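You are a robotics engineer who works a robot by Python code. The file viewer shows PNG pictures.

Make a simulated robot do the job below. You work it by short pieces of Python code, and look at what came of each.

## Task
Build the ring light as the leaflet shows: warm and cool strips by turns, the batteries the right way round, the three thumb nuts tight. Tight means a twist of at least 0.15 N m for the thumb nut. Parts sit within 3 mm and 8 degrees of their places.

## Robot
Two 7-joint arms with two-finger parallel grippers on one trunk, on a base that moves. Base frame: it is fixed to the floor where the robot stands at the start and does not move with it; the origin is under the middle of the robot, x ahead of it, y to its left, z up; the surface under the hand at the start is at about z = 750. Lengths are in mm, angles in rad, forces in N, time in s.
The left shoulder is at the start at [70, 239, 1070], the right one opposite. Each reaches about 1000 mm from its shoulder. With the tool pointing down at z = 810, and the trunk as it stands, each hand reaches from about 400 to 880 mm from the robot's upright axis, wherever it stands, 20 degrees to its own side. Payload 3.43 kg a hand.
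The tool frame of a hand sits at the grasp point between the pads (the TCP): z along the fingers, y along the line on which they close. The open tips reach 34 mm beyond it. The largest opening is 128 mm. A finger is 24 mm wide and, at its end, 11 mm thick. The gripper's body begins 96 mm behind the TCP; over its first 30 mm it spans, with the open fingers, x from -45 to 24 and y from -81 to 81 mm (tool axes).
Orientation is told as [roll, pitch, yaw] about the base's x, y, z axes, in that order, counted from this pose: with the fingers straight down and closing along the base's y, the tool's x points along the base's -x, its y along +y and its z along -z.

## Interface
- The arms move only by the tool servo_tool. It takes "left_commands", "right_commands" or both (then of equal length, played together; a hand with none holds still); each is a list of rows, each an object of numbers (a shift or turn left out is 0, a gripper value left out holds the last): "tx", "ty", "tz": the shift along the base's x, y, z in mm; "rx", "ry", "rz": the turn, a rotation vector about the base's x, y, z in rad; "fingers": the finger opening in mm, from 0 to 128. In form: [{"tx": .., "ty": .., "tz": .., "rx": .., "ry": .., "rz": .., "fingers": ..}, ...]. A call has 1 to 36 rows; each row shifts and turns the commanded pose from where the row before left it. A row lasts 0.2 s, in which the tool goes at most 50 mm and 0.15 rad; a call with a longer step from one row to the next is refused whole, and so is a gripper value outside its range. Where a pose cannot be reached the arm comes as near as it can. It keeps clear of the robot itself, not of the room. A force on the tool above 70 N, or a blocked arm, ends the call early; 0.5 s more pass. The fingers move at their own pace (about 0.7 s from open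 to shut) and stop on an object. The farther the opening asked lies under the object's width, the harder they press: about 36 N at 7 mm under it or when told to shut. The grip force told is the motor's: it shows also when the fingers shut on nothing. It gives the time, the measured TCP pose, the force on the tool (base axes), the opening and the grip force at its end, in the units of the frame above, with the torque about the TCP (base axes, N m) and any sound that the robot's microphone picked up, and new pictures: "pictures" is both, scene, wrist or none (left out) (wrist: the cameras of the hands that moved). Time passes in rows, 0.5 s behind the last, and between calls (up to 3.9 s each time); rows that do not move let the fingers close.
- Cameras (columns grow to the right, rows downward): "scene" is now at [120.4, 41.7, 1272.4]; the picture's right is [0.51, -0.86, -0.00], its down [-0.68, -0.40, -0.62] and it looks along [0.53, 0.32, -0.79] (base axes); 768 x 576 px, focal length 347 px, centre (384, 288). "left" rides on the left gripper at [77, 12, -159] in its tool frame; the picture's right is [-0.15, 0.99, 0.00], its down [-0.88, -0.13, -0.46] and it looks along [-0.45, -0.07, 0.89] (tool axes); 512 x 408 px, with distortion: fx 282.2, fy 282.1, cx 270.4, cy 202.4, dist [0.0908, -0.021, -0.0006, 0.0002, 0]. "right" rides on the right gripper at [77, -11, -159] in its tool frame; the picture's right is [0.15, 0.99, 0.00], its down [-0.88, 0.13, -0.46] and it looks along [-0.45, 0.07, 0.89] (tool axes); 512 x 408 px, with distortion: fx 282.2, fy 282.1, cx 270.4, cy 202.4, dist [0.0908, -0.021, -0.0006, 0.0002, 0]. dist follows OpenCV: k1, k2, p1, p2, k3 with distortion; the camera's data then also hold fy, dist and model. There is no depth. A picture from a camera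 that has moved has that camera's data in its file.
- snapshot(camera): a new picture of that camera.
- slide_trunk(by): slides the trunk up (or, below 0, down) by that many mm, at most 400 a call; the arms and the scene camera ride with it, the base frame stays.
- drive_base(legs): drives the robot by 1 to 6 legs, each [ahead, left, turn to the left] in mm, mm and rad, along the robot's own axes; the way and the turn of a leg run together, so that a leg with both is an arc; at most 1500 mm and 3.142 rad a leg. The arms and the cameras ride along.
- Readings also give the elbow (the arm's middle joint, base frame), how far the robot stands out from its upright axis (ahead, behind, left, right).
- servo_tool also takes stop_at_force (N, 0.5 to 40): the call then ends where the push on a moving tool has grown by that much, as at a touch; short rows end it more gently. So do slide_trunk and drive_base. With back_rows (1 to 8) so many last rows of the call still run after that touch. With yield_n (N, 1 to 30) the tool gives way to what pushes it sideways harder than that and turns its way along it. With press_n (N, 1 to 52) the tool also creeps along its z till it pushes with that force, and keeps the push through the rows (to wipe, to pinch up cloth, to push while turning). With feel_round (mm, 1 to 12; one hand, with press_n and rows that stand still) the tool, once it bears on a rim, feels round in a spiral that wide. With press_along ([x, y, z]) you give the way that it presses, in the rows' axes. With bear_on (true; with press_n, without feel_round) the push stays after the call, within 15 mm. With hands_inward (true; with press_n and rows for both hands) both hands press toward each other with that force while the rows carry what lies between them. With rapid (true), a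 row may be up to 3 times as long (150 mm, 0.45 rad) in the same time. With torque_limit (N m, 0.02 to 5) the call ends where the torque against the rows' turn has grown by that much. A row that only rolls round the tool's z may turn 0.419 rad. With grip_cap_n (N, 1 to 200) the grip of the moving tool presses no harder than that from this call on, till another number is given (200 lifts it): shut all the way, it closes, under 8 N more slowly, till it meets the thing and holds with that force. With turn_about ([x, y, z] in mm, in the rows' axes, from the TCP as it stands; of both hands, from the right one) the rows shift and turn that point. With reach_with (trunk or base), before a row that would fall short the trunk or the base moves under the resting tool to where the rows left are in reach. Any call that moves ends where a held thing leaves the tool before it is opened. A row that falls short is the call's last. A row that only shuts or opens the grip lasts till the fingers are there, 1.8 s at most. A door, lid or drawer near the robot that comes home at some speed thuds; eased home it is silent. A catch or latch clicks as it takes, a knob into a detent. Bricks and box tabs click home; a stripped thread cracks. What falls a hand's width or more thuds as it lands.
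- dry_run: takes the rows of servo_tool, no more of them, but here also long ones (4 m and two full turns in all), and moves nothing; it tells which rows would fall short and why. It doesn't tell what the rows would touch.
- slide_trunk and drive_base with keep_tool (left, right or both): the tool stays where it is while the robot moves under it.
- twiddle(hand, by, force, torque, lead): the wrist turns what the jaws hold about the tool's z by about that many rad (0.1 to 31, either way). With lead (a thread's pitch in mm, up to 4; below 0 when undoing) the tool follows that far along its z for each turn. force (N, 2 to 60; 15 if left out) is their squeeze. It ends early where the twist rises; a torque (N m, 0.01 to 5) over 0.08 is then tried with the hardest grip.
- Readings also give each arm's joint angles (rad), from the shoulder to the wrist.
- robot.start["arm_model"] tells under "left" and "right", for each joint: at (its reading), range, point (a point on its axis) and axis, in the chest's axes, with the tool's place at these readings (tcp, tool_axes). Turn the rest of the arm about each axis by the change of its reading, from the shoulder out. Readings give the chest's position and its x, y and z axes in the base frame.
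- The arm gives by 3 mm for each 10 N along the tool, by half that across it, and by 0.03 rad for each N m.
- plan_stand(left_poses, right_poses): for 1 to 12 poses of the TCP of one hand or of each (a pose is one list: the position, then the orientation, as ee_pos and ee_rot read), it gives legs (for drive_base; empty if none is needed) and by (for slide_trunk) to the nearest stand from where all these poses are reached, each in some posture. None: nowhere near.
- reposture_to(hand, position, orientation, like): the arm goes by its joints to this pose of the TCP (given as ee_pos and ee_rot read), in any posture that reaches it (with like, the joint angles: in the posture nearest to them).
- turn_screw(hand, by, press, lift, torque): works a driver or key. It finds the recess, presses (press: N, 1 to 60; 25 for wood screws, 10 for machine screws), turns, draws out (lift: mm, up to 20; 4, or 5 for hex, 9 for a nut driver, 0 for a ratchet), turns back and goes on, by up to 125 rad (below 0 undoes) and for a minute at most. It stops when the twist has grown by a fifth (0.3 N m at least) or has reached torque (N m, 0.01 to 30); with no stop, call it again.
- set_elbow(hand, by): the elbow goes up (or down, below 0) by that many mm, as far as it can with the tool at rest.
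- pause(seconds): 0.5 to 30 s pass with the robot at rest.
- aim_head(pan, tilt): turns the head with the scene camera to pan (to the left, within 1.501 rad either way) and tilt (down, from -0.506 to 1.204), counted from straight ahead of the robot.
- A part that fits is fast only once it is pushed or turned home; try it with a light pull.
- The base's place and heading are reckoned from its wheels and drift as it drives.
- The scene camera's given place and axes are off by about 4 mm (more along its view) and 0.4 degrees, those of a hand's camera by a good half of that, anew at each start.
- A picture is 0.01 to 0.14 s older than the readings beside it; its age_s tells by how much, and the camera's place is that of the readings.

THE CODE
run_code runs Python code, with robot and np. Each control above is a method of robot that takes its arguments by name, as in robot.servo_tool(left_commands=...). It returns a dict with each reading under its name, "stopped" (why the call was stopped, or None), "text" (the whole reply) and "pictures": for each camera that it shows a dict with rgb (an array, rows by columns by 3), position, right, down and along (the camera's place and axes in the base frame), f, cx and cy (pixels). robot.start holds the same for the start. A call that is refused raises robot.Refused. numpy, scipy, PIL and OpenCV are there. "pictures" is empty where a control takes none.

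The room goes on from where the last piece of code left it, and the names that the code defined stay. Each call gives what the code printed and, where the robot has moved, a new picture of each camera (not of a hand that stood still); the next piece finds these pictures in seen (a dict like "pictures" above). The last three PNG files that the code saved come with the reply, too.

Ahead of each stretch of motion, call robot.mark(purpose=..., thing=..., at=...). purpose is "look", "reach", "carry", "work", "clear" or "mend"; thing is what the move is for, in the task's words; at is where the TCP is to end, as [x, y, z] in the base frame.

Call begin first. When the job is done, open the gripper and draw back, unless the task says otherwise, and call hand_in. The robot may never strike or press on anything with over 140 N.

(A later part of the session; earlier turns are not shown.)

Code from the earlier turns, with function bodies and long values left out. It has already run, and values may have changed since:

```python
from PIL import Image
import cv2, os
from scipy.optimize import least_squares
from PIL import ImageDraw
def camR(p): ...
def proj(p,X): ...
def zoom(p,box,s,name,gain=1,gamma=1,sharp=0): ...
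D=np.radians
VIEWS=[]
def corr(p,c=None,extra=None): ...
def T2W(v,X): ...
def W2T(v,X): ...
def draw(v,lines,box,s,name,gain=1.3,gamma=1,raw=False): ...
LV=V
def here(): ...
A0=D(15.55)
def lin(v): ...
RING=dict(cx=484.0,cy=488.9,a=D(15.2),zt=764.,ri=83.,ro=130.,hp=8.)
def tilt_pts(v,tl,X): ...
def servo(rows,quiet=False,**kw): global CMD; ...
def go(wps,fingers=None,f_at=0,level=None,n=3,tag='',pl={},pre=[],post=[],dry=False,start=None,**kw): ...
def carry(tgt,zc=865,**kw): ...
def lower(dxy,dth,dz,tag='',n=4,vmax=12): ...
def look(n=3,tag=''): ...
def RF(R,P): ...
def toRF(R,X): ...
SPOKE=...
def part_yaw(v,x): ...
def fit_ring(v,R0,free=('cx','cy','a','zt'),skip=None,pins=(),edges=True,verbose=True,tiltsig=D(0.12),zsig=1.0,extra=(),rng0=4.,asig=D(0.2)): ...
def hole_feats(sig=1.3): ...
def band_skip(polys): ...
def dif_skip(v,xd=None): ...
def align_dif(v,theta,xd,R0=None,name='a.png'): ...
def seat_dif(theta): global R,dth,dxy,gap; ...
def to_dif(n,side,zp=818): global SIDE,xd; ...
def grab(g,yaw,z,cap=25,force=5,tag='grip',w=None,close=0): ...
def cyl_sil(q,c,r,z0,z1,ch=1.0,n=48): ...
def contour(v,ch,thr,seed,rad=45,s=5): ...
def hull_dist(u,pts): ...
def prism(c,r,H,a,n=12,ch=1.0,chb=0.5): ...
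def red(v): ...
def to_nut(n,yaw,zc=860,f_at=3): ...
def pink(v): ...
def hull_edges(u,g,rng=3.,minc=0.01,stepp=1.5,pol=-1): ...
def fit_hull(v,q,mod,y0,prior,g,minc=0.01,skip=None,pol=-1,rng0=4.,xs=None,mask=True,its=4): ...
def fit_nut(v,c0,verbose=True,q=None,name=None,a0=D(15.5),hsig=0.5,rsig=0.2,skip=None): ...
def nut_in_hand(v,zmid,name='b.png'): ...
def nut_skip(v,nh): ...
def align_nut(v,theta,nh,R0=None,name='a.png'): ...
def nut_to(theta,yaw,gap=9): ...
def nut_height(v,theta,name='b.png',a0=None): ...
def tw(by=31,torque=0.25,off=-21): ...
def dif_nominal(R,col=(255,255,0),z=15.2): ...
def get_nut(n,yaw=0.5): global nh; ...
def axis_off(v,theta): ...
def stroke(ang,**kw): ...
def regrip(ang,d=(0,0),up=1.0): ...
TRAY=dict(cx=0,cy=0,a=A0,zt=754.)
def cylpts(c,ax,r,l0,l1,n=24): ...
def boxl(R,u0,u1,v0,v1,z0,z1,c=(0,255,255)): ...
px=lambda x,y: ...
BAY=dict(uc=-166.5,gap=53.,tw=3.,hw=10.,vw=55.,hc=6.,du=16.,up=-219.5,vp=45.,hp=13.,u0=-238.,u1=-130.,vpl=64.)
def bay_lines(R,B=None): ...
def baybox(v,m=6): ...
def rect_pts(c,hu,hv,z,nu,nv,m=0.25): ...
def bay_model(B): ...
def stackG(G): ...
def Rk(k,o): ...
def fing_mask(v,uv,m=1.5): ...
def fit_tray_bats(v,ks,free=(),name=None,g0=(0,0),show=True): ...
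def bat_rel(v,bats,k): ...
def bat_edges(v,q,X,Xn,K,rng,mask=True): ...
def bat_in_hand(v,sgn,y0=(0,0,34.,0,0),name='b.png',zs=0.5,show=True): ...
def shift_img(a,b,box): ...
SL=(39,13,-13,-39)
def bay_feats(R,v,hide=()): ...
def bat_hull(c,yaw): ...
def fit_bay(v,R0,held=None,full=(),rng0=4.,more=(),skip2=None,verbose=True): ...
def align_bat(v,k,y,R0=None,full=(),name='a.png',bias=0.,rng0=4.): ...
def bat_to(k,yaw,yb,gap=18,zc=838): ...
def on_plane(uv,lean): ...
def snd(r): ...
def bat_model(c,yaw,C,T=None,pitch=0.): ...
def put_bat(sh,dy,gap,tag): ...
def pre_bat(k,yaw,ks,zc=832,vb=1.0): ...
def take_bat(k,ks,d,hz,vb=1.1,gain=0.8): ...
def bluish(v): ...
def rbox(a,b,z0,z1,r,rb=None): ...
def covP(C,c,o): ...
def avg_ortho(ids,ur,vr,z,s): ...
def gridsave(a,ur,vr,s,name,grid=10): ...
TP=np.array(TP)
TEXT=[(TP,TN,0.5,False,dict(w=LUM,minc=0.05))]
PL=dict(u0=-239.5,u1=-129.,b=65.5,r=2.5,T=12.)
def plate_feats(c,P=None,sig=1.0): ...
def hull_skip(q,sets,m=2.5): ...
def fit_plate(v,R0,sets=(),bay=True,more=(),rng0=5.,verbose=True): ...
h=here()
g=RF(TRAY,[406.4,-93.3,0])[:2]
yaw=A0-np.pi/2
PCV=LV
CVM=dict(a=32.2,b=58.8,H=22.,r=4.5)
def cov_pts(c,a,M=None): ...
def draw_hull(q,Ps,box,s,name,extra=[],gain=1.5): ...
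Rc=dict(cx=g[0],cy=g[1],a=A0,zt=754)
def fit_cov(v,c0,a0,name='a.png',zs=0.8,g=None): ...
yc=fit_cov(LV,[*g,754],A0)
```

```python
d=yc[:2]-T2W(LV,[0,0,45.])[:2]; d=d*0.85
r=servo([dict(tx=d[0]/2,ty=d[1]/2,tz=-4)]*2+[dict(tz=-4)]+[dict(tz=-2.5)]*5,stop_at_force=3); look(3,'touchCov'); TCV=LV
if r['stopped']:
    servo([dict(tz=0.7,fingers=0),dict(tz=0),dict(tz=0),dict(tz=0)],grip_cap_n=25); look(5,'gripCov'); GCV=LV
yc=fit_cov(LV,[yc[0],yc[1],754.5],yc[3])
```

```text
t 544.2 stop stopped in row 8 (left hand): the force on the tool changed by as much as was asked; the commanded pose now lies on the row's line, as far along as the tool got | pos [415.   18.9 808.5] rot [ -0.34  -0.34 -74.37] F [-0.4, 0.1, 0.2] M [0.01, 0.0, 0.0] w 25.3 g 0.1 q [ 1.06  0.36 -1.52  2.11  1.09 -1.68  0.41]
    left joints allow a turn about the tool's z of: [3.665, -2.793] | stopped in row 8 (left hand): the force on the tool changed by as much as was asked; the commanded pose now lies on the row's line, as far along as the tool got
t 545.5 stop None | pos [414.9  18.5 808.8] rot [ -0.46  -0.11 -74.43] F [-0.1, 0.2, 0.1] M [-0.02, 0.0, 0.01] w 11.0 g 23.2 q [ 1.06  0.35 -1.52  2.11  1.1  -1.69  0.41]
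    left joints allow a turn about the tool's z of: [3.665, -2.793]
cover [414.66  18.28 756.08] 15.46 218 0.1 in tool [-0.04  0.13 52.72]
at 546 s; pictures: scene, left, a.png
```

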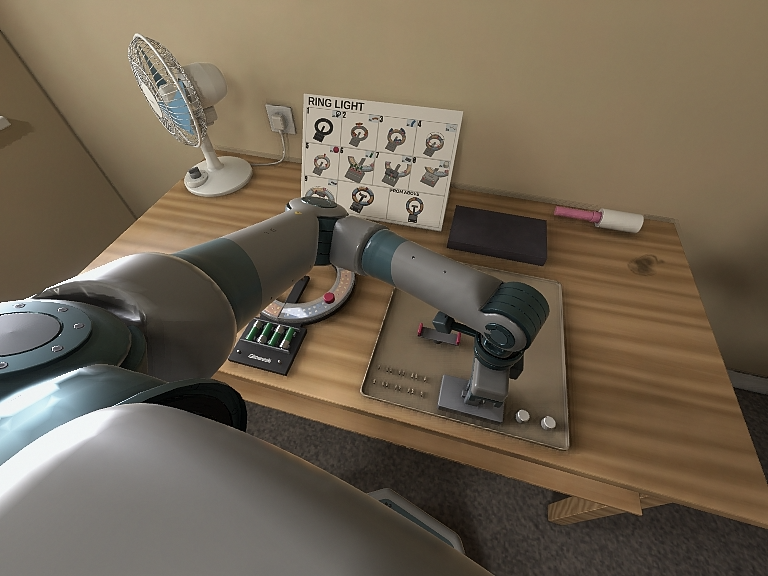

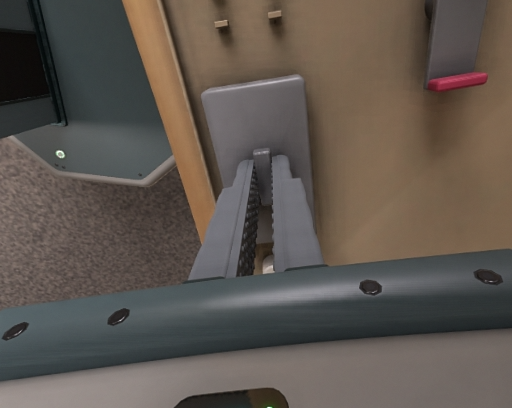

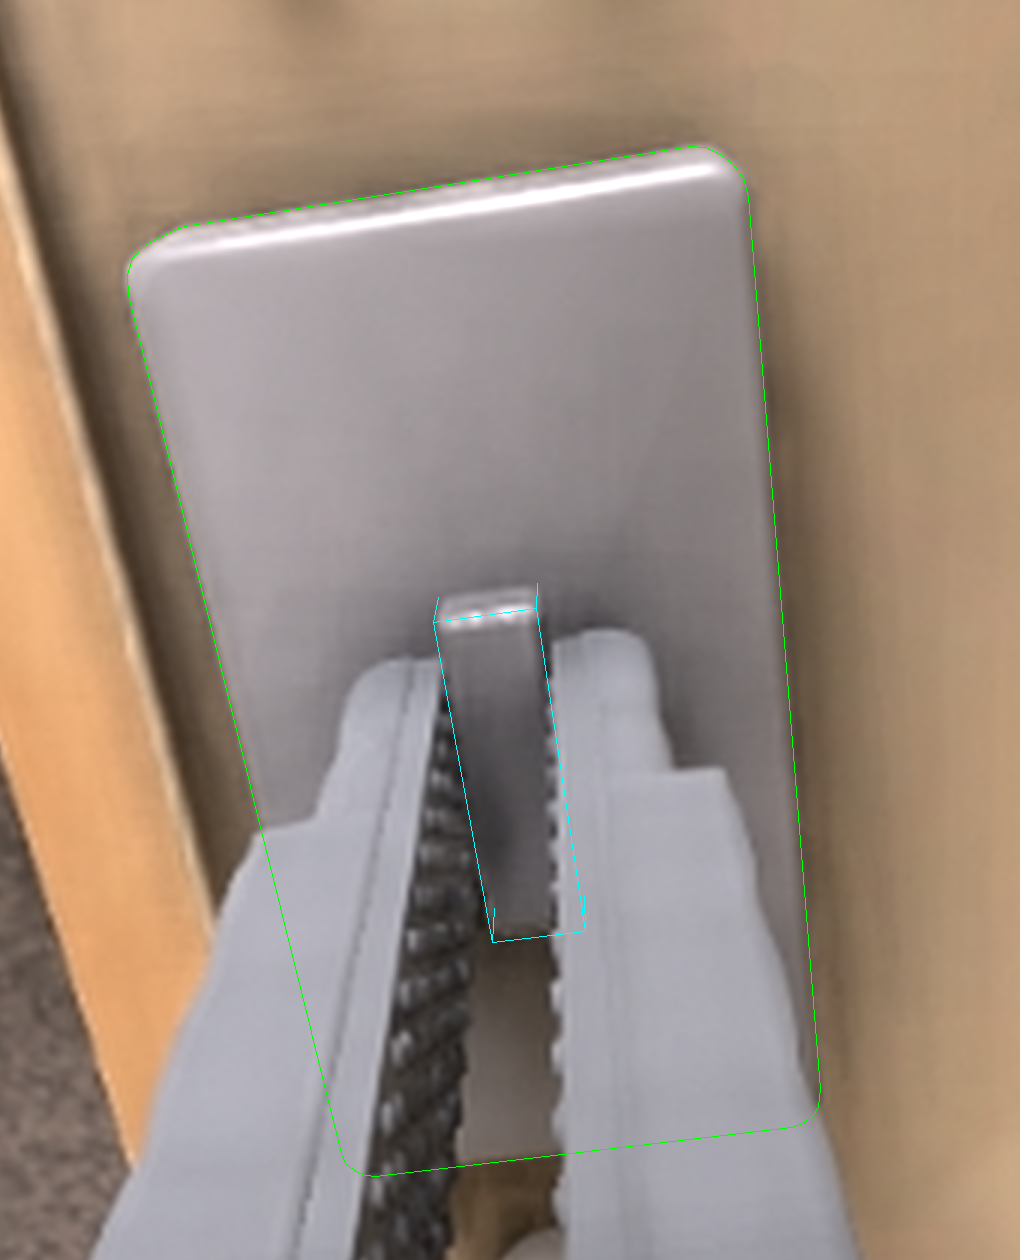

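```python
iP,iT,iG=[VIEWS.index(x) if False else [k for k,v in enumerate(VIEWS) if v is x][0] for x in(PCV,TCV,GCV)]
ids=[71,72,82,83,iP,iT,iG,29,30,34,39]
CV=dict(a=32.7,b=59.6,r=4.5); ck=['a','b','r']; c0=np.array([406.3,-93.5,0.]); off=np.zeros((len(ids),3))
for k in(4,5,6): off[k,0]=-2.
def covP(C,c,o):
    Rr=dict(cx=0,cy=0,a=c[2]/100,zt=0); P=RF(Rr,rbox(C['a'],C['b'],0,20.5,C['r']))+[c[0],c[1],0]+o; return RF(TRAY,P)
def good_side(q,P,pts):
    # keep only edges where the silhouette comes from the top rounding or from a grazing side
    u=proj(q,P); j=np.argmin(((pts[:,None]-u[None])**2).sum(2),1); hi=P[j,2]>754+10
    dv=q['position']-P[j]; return hi|(np.abs(toRF(TRAY,q['position'])[1]-toRF(TRAY,P[j])[:,1])<25)&(np.abs(toRF(TRAY,q['position'])[0]-406)<30)
for it in range(4):
    ob=[]
    for k,i in enumerate(ids):
        v=VIEWS[i]; P=covP(CV,c0,off[k]); pts,n=hull_edges(proj(corr(v),P),bluish(v),4. if it<2 else 2.,0.03); ok=~fing_mask(v,pts,3)&good_side(corr(v),P,pts); ob.append(pts[ok])
    def f(x):
        C=dict(zip(ck,x)); o=x[6:].reshape(-1,3); res=[o.ravel()/0.9]
        res.append([(W2T(TCV,RF(TRAY,[x[3]+o[5,0],x[4]+o[5,1],20.5+o[5,2]]))[2]-34.1)/0.3])
        for k,i in enumerate(ids):
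            if len(ob[k]): res.append(hull_dist(proj(corr(VIEWS[i]),covP(C,x[3:6],o[k])),ob[k])/1.0)
        return np.concatenate(res)
    s=least_squares(f,np.r_[[CV[k] for k in ck],c0,off.ravel()],loss='soft_l1'); CV=dict(zip(ck,s.x)); c0=s.x[3:6]; off=s.x[6:].reshape(-1,3)
sd=np.sqrt(np.diag(np.linalg.pinv(s.jac.T@s.jac))); print(CV,c0,sd[:6].round(2),off.round(1),[len(o) for o in ob],np.median(np.abs(s.fun)))
print('in tool',[W2T(VIEWS[ids[k]],RF(TRAY,[c0[0]+off[k,0],c0[1]+off[k,1],off[k,2]])).round(2) for k in(5,6)])
for k,nm in((6,'a.png'),(8,'b.png'),(10,'c.png')):
    v=VIEWS[ids[k]]; q=corr(v); P=covP(CV,c0,off[k]); u=proj(q,P)
    b=(int(max(0,u[:,0].min()-8)),int(max(0,u[:,1].min()-8)),int(min(512,u[:,0].max()+8)),int(min(310,u[:,1].max()+8)))
    cc=RF(TRAY,[c0[0]+off[k,0],c0[1]+off[k,1],off[k,2]])
    draw_hull(q,[P],b,5,nm,extra=boxl(dict(cx=cc[0],cy=cc[1],zt=cc[2],a=A0+c0[2]/100),-5.5,5.5,-20,20,20.5,30.5))
```

```text
{'a': np.float64(32.894405233746156), 'b': np.float64(59.931078396929315), 'r': np.float64(4.872260786257909)} [405.42239084 -95.12347119  -0.16317861] [0.07 0.12 0.22 0.41 0.38 0.09] [[ 1.1  0.2 -0.3]
 [ 0.6  0.2  1.2]
 [ 0.2 -1.   0.1]
 [ 1.4 -0.3 -0.5]
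 [-1.4  0.9 -0.8]
 [-0.3  0.6 -0.1]
 [-1.3  0.3  0.2]
 [ 0.4 -1.6 -1. ]
 [ 0.1 -2.5 -0.8]
 [-0.8  0.3  0.7]
 [-0.3  0.8  0. ]] [150, 155, 254, 268, 171, 187, 170, 19, 18, 74, 114] 0.10430279087103278
in tool [array([-1.15,  0.55, 54.63]), array([-1.29, -0.14, 54.64])]
at 546 s; pictures: a.png, b.png, c.png
```

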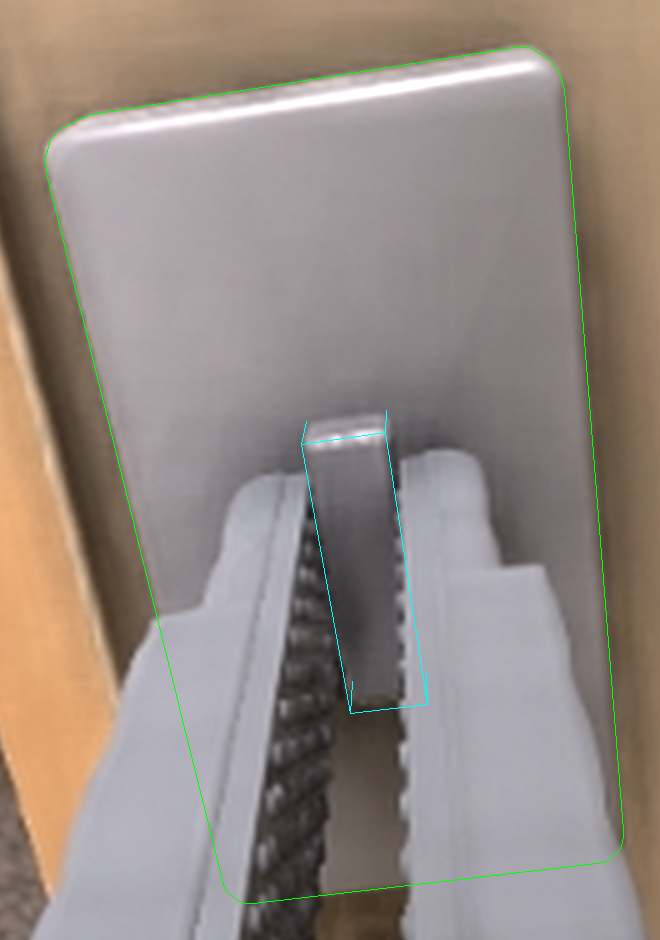

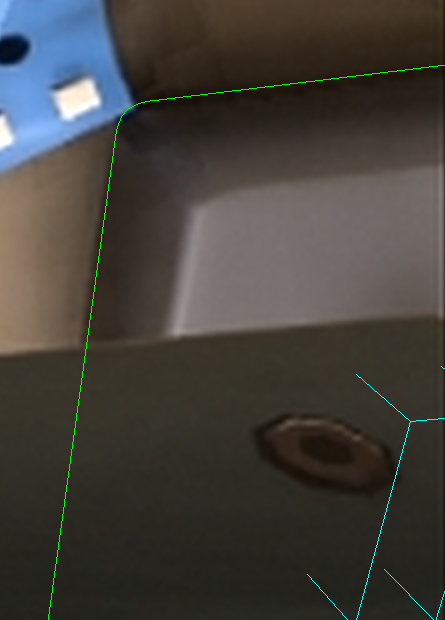

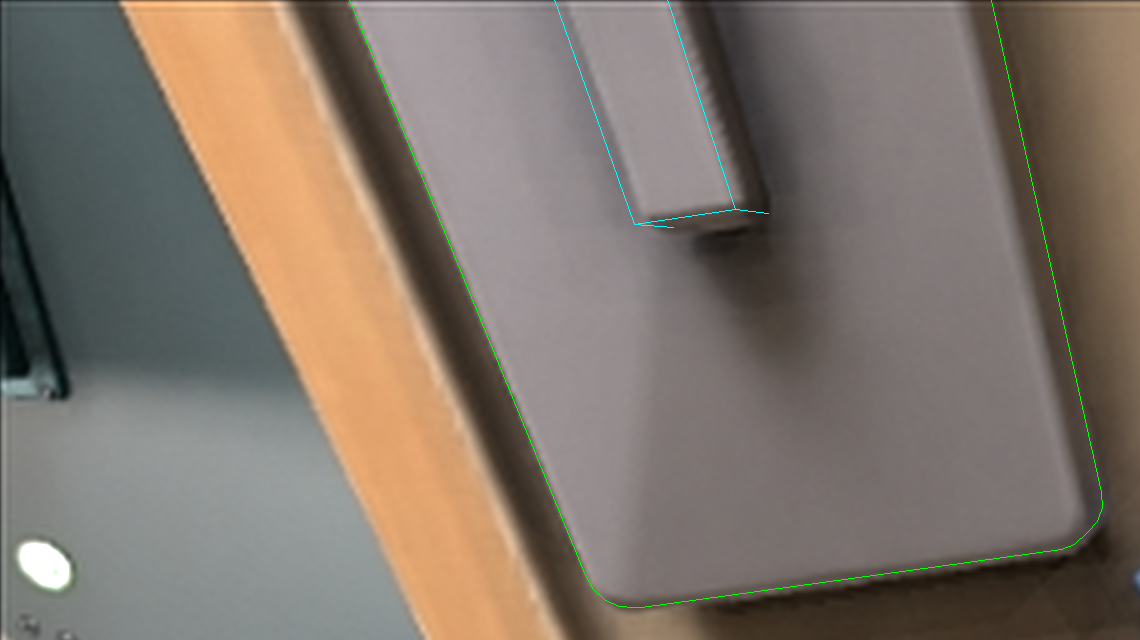

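```python
CVM.update(a=32.9,b=59.9,H=20.5,r=4.9); ch=np.array([-1.29,-0.1,54.6])
cov_tool=lambda ch:ch+rbox(CVM['a'],CVM['b'],0,CVM['H'],CVM['r'])[:,[1,0,2]]*[1,1,-1]
RING.update(cx=485.3,cy=486.6,a=D(15.55),zt=761.4)
def align_cov(v,ch,R0=None,name='a.png',rng0=5.):
    R0=R0 or RING; held=T2W(v,cov_tool(ch))
    R,q,tl=fit_plate(v,R0,sets=[held],more=SPOKE+hole_feats(),rng0=rng0)
    A=tilt_pts(v,tl,T2W(v,ch)); e=toRF(R,A)-[-168,0,0]; dy=(R['a']-v['rpy'][2])%np.pi-np.pi/2
    print('cover from its seat u,v,z',e.round(2),'turn',np.degrees(dy).round(2))
    if name: draw_hull(q,[tilt_pts(v,tl,held)],(120,40,400,280),5,name,extra=bay_lines(R)+[([p],(255,0,0)) for p in RF(R,TP[::2])],gain=1.4)
    return (RF(R,[-168,0,0])-A)[:2],dy,e[2],R
BAY.update(up=-221.,vp=46.,u0=-239.5,vpl=65.5)
yaw=RING['a']-np.pi/2; P=RF(RING,[-168,0,0]); o=ch[0]*np.array([-np.cos(yaw),-np.sin(yaw)]); t=np.r_[P[:2]-o,P[2]+ch[2]+20,yaw]
robot.mark(purpose='carry',thing='battery cover',at=[t[0],t[1],t[2]-20])
carry(t,zc=858,tag='chov',n=5,pl=dict(acc=2.5),post=[dict(tz=0)])
for bx in((205,85,300,110),(250,145,272,160)): print(shift_img(GCV,LV,bx))
dxy,dy,gap,R=align_cov(LV,ch)
```

```text
t 549.5 stop None | pos [322.6 445.2 837.3] rot [ -0.46  -0.17 -74.43] F [0.4, -0.1, -0.3] M [0.01, -0.01, -0.03] w 11.0 g 22.9 q [ 0.92  1.56 -1.44  2.37  1.18 -1.22 -0.42]
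    left joints allow a turn about the tool's z of: [2.443, -3.316]
  err [-0.5   2.39  1.3 ] 0.02 rows 15 tilt [-0.29  0.4 ]
[0.061 0.127 0.69  8.113]
[ 0.006  0.1    0.809 -7.856]
ring {'cx': 484.7, 'cy': 486.41, 'a': 15.84, 'zt': 762.4} tilt [-0.04  0.08] sd [0.238 0.261 0.001 0.224] groups 9 edges [(258, 0.1)]
cover from its seat u,v,z [ 0.18  3.12 20.31] turn 0.26
at 549 s; pictures: scene, left, a.png
```

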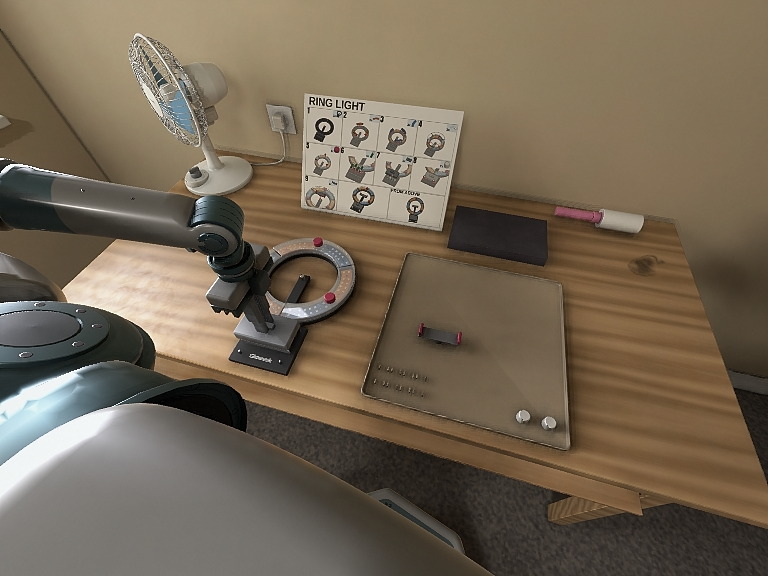

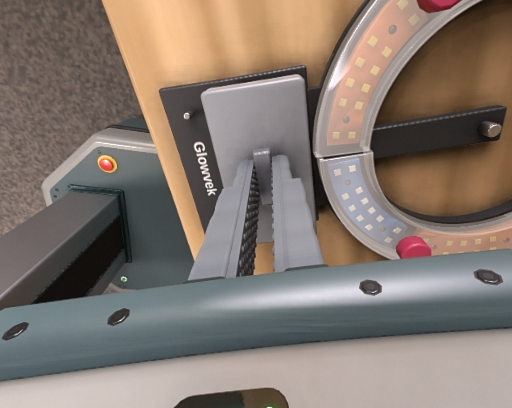

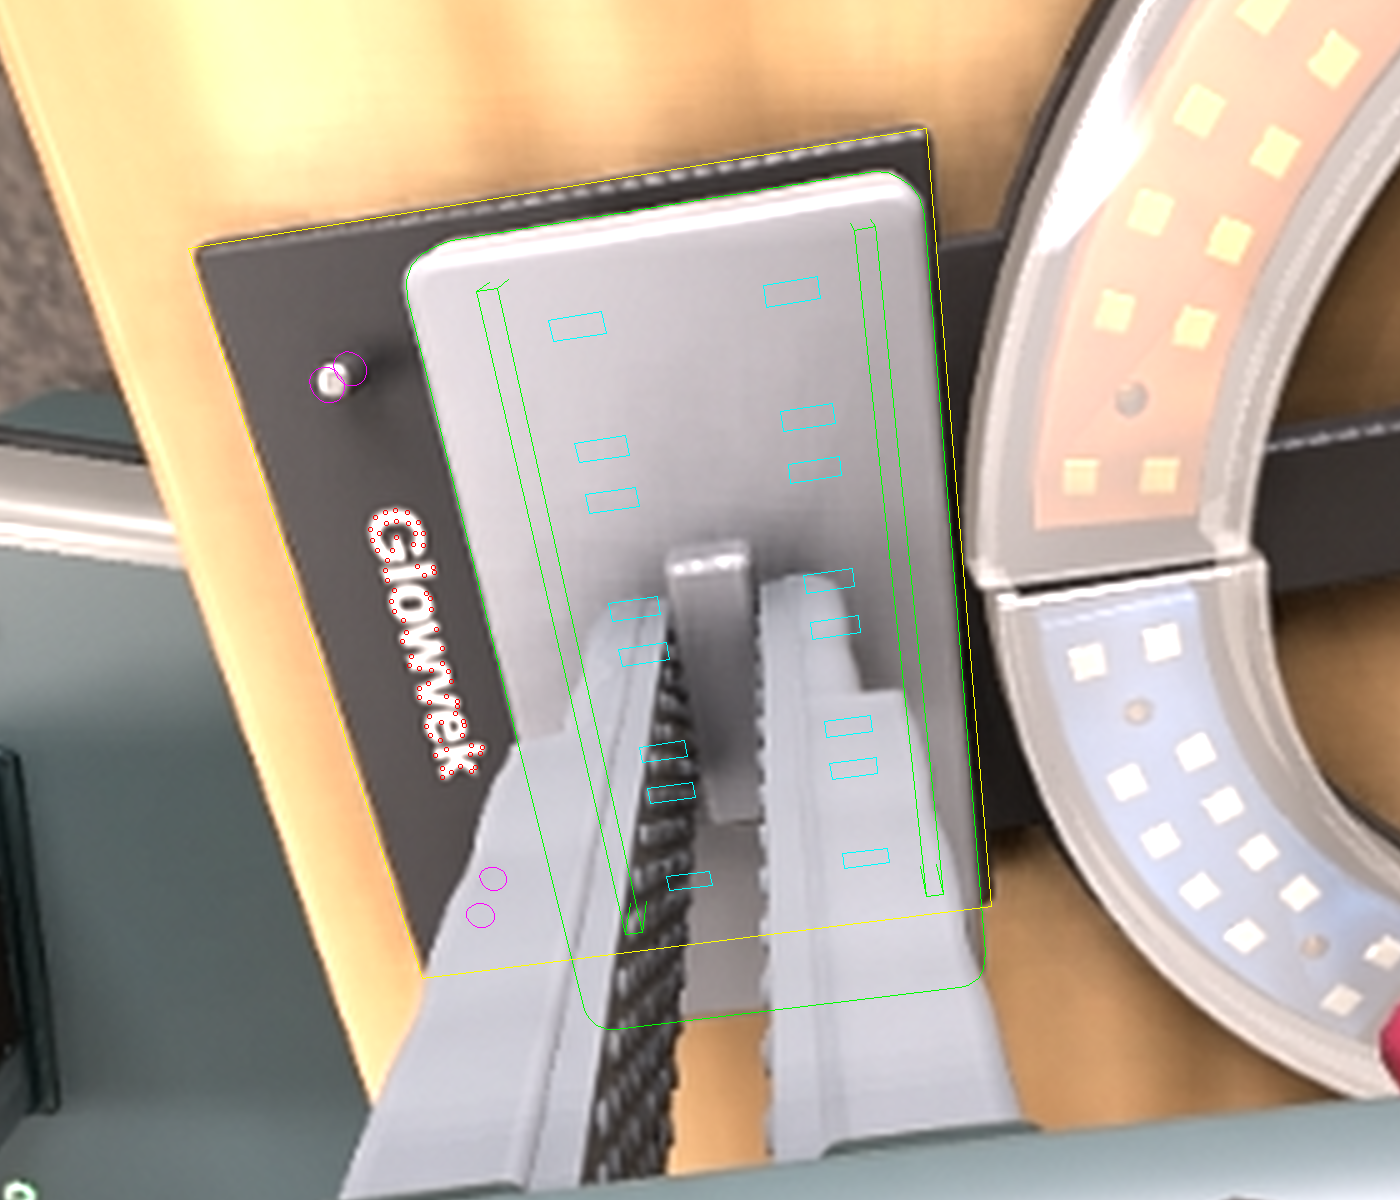

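```python
HC=LV
lower(dxy*0.85,dy,-(gap-14),tag='clow',n=5)
dxy,dy,gap,R=align_cov(LV,ch,R0=R)
```

```text
t 550.2 stop None | pos [323.4 440.7 829.2] rot [ -0.52  -0.17 -73.85] F [-0.4, 0.1, 0.5] M [-0.01, -0.03, -0.01] w 11.0 g 22.8 q [ 0.91  1.55 -1.45  2.37  1.16 -1.22 -0.39]
    left joints allow a turn about the tool's z of: [2.618, -3.316]
  err [ 0.22 -1.9  -1.79] 0.31 rows 3 tilt [-0.31  0.45]
ring {'cx': 485.86, 'cy': 485.65, 'a': 15.91, 'zt': 760.97} tilt [-0.04  0.04] sd [0.205 0.254 0.001 0.218] groups 8 edges [(251, 0.12)]
cover from its seat u,v,z [-1.19 -0.19 13.64] turn -0.24
at 550 s; pictures: scene, left, a.png
```

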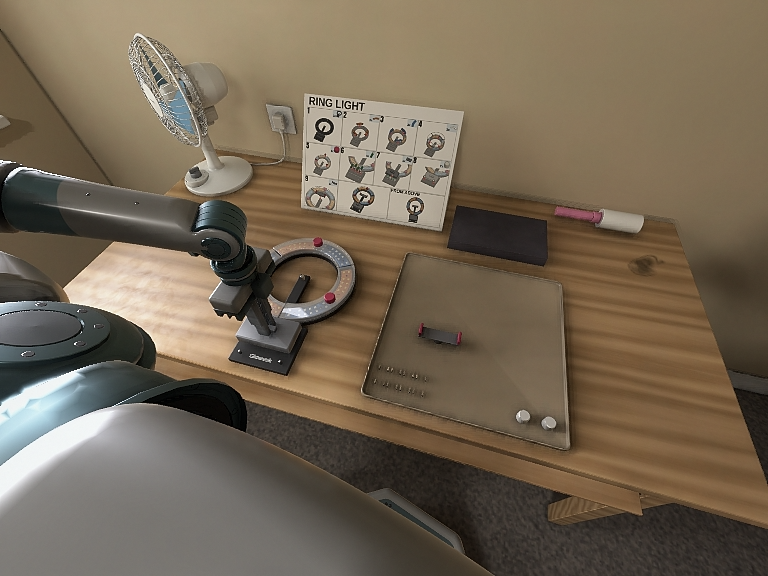

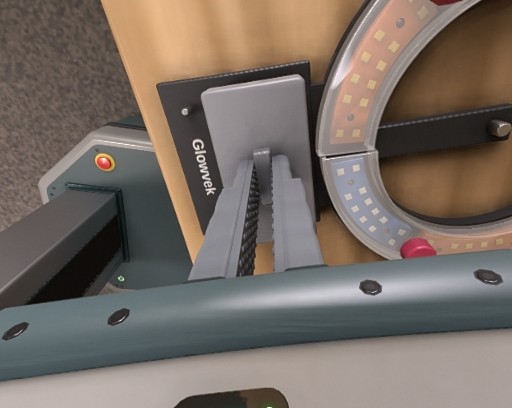

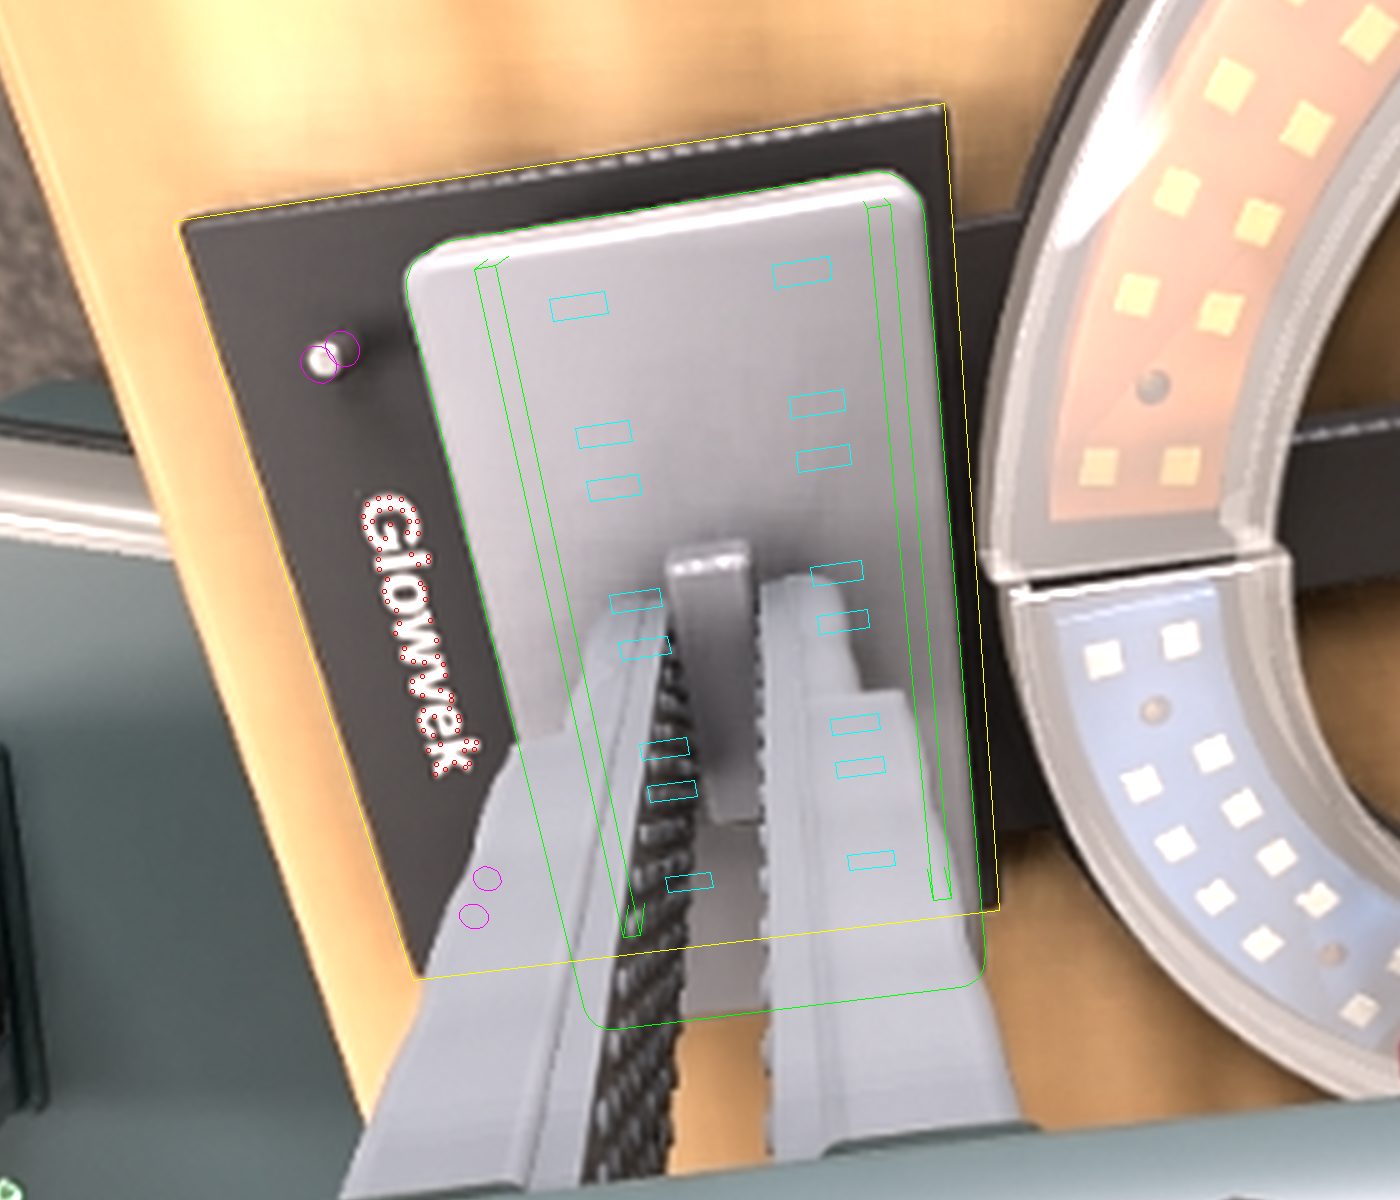

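```python
s=dxy*0.9
r=servo([dict(tx=s[0]*.7,ty=s[1]*.7,tz=-0.5,rz=dy*.5),dict(tx=s[0]*.3,ty=s[1]*.3,tz=-1.)]+[dict(tz=-2)]*8,stop_at_force=4); look(5,'cin'); print(snd(r))
dxy,dy,gap,R=align_cov(LV,ch,R0=R)
```

```text
t 551.7 stop stopped in row 5 (left hand): the force on the tool changed by as much as was asked; the commanded pose now lies on the row's line, as far along as the tool got | pos [323.9 439.6 826.1] rot [ -0.52  -0.06 -73.85] F [0.0, 0.4, -0.6] M [0.01, 0.05, 0.03] w 11.0 g 23.2 q [ 0.9   1.54 -1.45  2.37  1.16 -1.22 -0.39]
    left joints allow a turn about the tool's z of: [2.618, -3.316] | stopped in row 5 (left hand): the force on the tool changed by as much as was asked; the commanded pose now lies on the row's line, as far along as the tool got
[]
ring {'cx': 485.22, 'cy': 485.18, 'a': 15.82, 'zt': 759.78} tilt [-0.08 -0.02] sd [0.199 0.277 0.001 0.226] groups 7 edges [(241, 0.11)]
cover from its seat u,v,z [-0.22 -1.3  11.73] turn -0.33
at 552 s; pictures: scene, a.png
```

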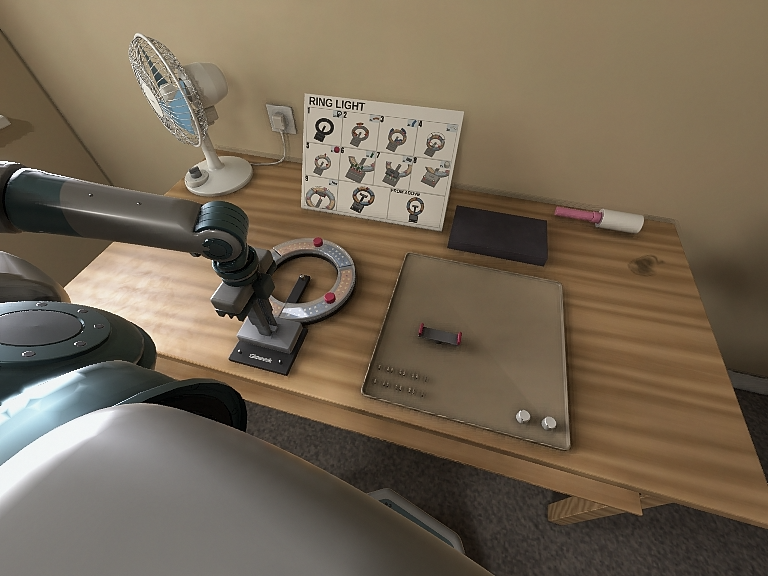

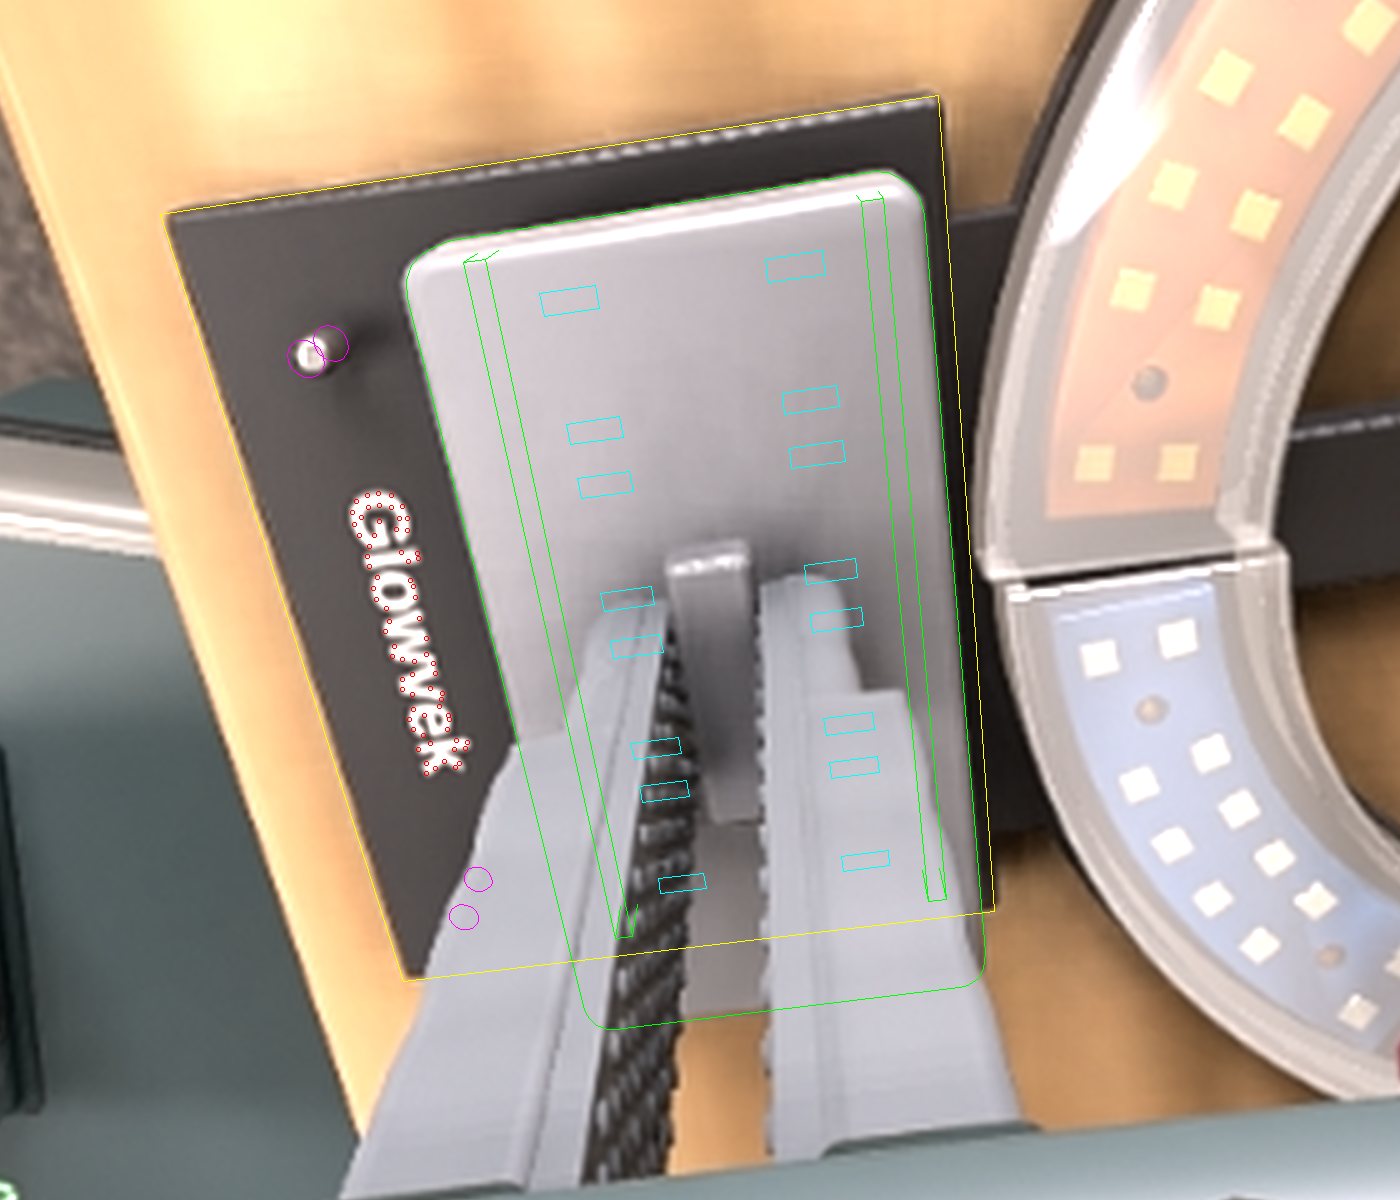

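```python
s=dxy*1.0
r=servo([dict(tx=s[0]*.6,ty=s[1]*.6,tz=0.8,rz=dy),dict(tx=s[0]*.4,ty=s[1]*.4,tz=0),dict(tz=0)]+[dict(tz=-2)]*8,stop_at_force=4); look(5,'cin2'); print(snd(r))
dxy,dy,gap,R=align_cov(LV,ch,R0=R)
```

```text
t 554.3 stop stopped in row 11 (left hand): the force on the tool changed by as much as was asked; the commanded pose now lies on the row's line, as far along as the tool got | pos [324.3 442.3 816.8] rot [ -0.52  -0.29 -74.43] F [-1.2, 1.8, -0.3] M [0.01, -0.09, -0.02] w 11.0 g 23.0 q [ 0.88  1.53 -1.46  2.35  1.13 -1.2  -0.39]
    left joints allow a turn about the tool's z of: [2.618, -3.316] | heard: snap | stopped in row 11 (left hand): the force on the tool changed by as much as was asked; the commanded pose now lies on the row's line, as far along as the tool got
[]
ring {'cx': 485.78, 'cy': 486.45, 'a': 15.81, 'zt': 761.12} tilt [-0.04 -0.02] sd [0.18  0.249 0.001 0.202] groups 7 edges [(240, 0.11)]
cover from its seat u,v,z [ 0.01 -0.08  1.09] turn 0.24
at 554 s; pictures: scene, left, a.png
```

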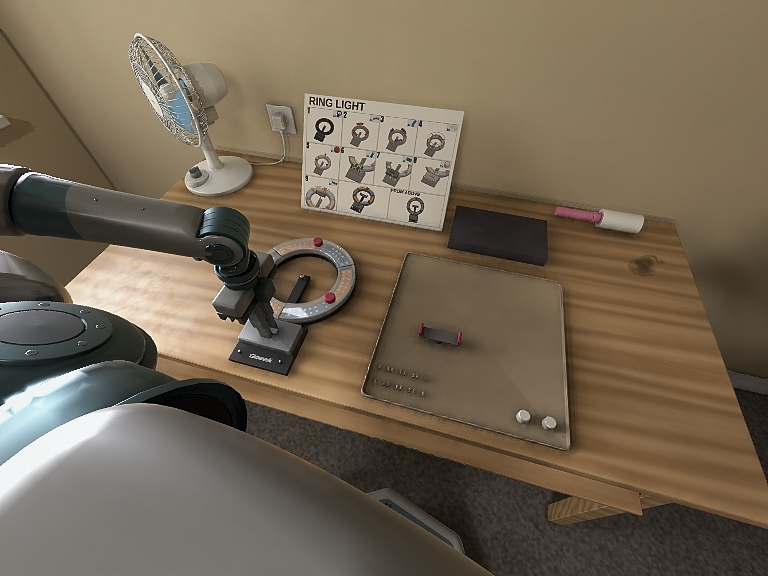

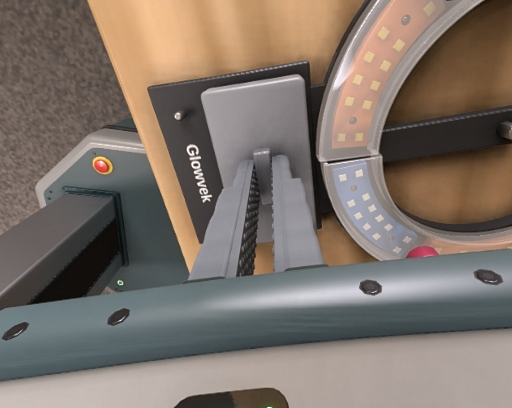

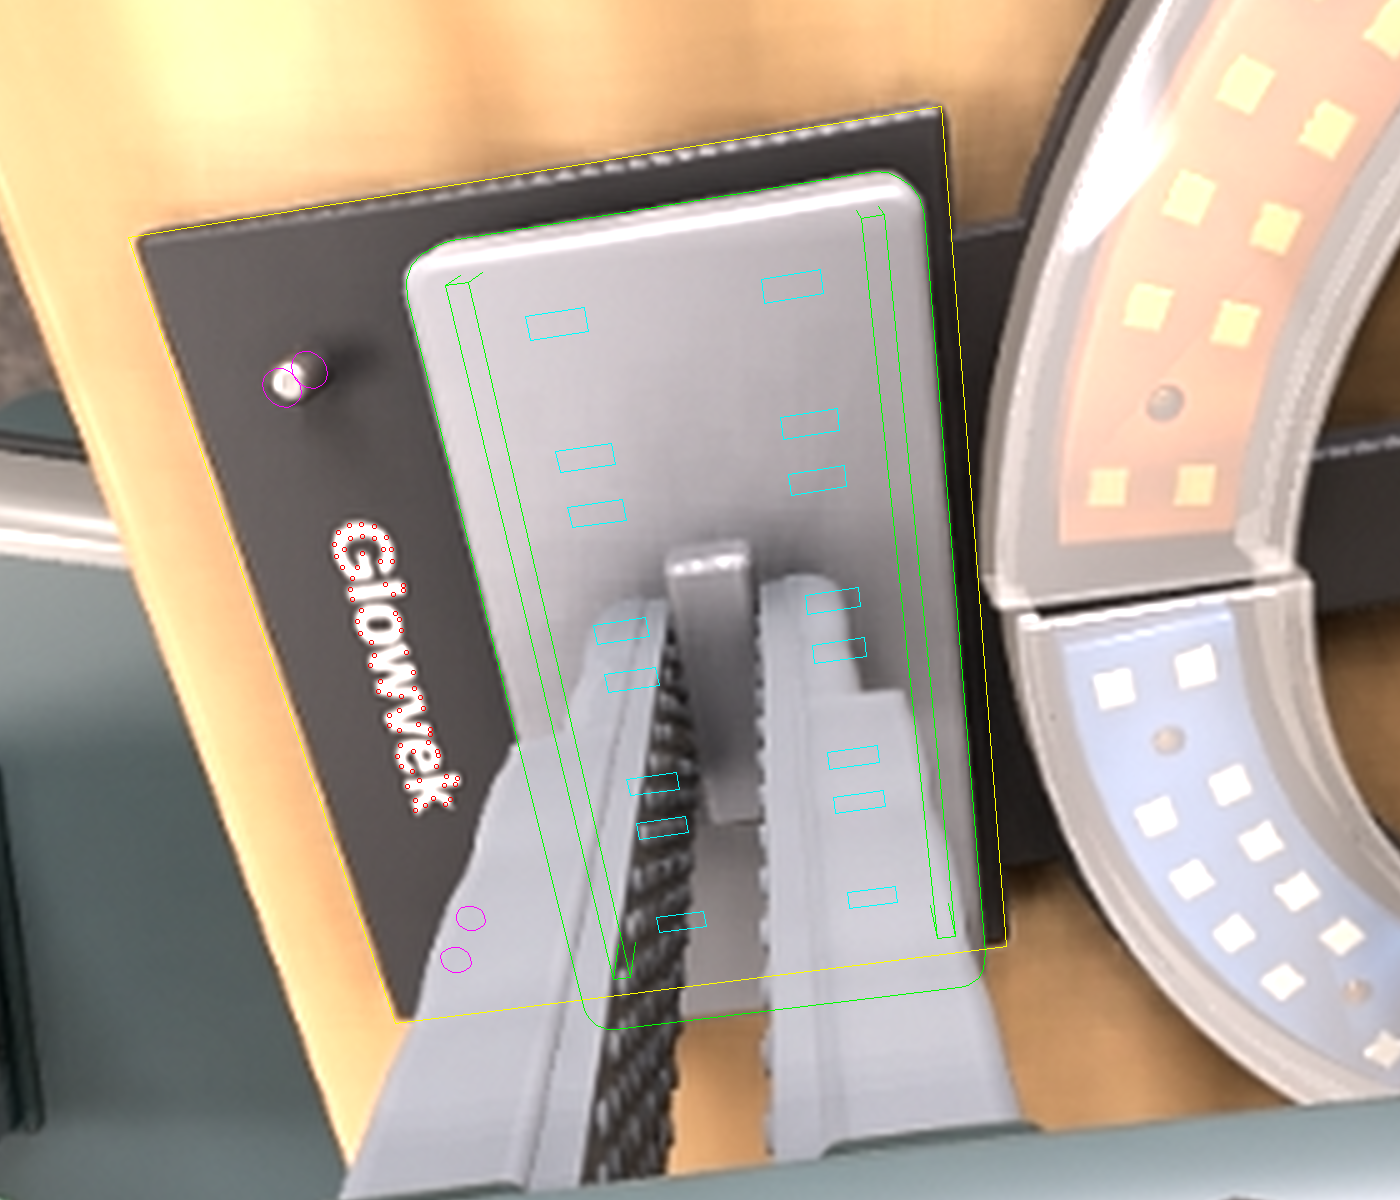

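```python
def snd(r): return [l for l in r['text'].split('\n') if 'heard' in l.lower()]
CIN=LV
K1=np.array([435,-72,765.]);K2=np.array([447,-116,765.])
ims=[]
for i,v in enumerate(VIEWS):
    for n_,K in enumerate((K1,K2)):
        u=proj(corr(v),K)
        if 12<u[0]<500 and 12<u[1]<290-u[0]*.1: 
            print(i,v['tag'],n_,u.round(0),toRF(TRAY,corr(v)['position']).round(0))
            if len(ims)<12: ims.append((i,n_,zoom(v,(int(u[0])-28,int(u[1])-28,int(u[0])+28,int(u[1])+28),6,None,1.1)))
I=Image.new('RGB',(336*4,336*3)); dr=ImageDraw.Draw(I)
for k,(i,n_,im) in enumerate(ims): I.paste(im,((k%4)*336,(k//4)*336)); dr.text(((k%4)*336+4,(k//4)*336+4),'%d/%d'%(i,n_),fill=(255,0,0))
I.save('a.png')
```

```text
34 preC2 0 [105. 168.] [ 528. -130.  208.]
34 preC2 1 [128. 222.] [ 528. -130.  208.]
35 grip 0 [ 90. 178.] [ 528. -131.  189.]
35 grip 1 [118. 235.] [ 528. -131.  189.]
39 preC3 0 [179. 160.] [ 475. -128.  210.]
39 preC3 1 [196. 214.] [ 475. -128.  210.]
40 grip 0 [168. 169.] [ 476. -130.  189.]
40 grip 1 [188. 227.] [ 476. -130.  189.]
82 preN3 0 [ 54. 153.] [400. -24. 210.]
83 grip 0 [ 27. 155.] [404. -23. 189.]
131 preCov 0 [274. 257.] [422. -16. 227.]
at 554 s; pictures: a.png
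```

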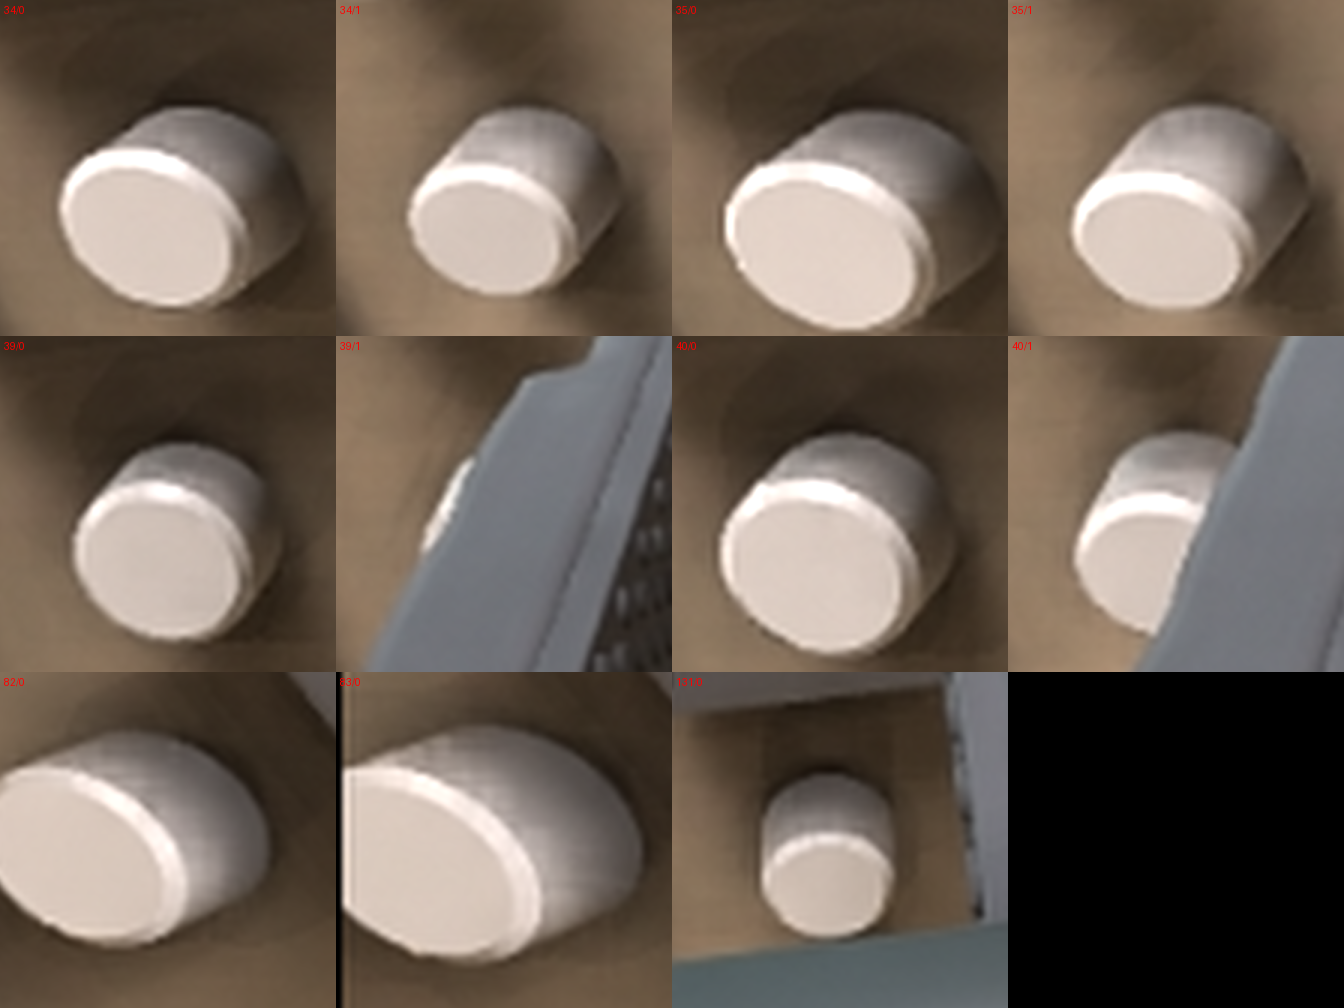

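```python
KM=dict(r=10.,H=16.)
def knob_pts(c,M=None):
    M=M or KM; return prism(np.asarray(c,float)+[0,0,M['H']],M['r'],M['H'],0.,n=32,ch=1.0,chb=0.3)
def lumg(v): return np.sqrt(lin(v)@np.array([0.0,0.3,0.7]))
for i,n_ in((34,0),(34,1),(35,0),(35,1),(39,0),(40,0),(82,0),(131,0)):
    v=VIEWS[i]; q=corr(v); K=(K1,K2)[n_]
    mod=lambda y:knob_pts([y[0],y[1],754],dict(r=y[2],H=y[3]))
    y,pts,e=fit_hull(v,q,mod,[K[0],K[1],10.,17.],lambda y:np.r_[(y[2]-10)/3,(y[3]-17)/8],lumg(v),0.015,rng0=6.,its=5)
    print(i,n_,y.round(2),toRF(TRAY,[y[0],y[1],754]).round(1),len(pts),e.round(2))
    if (i,n_) in((35,1),(131,0),(40,0)):
        u=proj(q,[y[0],y[1],762]); draw_hull(q,[mod(y)],(int(u[0])-28,int(u[1])-28,int(u[0])+28,int(u[1])+28),9,{35:'a.png',131:'b.png',40:'c.png'}[i],gain=1.1)
```

```text
34 0 [433.99 -77.46   9.83  17.1 ] [ 397.3 -191.     0. ] 59 0.23
34 1 [ 445.93 -121.52    9.87   16.83] [ 397.  -236.6    0. ] 56 0.25
35 0 [434.16 -78.76  10.02  16.85] [ 397.2 -192.3    0. ] 65 0.23
35 1 [ 446.06 -122.82    9.8    17.05] [ 396.8 -237.9    0. ] 61 0.28
39 0 [434.32 -77.     9.7   17.87] [ 397.8 -190.6    0. ] 62 0.18
40 0 [433.41 -76.75   9.8   17.41] [ 397.  -190.1    0. ] 65 0.21
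82 0 [434.15 -78.84  10.48  15.92] [ 397.1 -192.3    0. ] 86 0.15
131 0 [432.21 -76.47  10.39  15.09] [ 395.9 -189.5    0. ] 42 0.18
at 554 s; pictures: a.png, c.png, b.png
```

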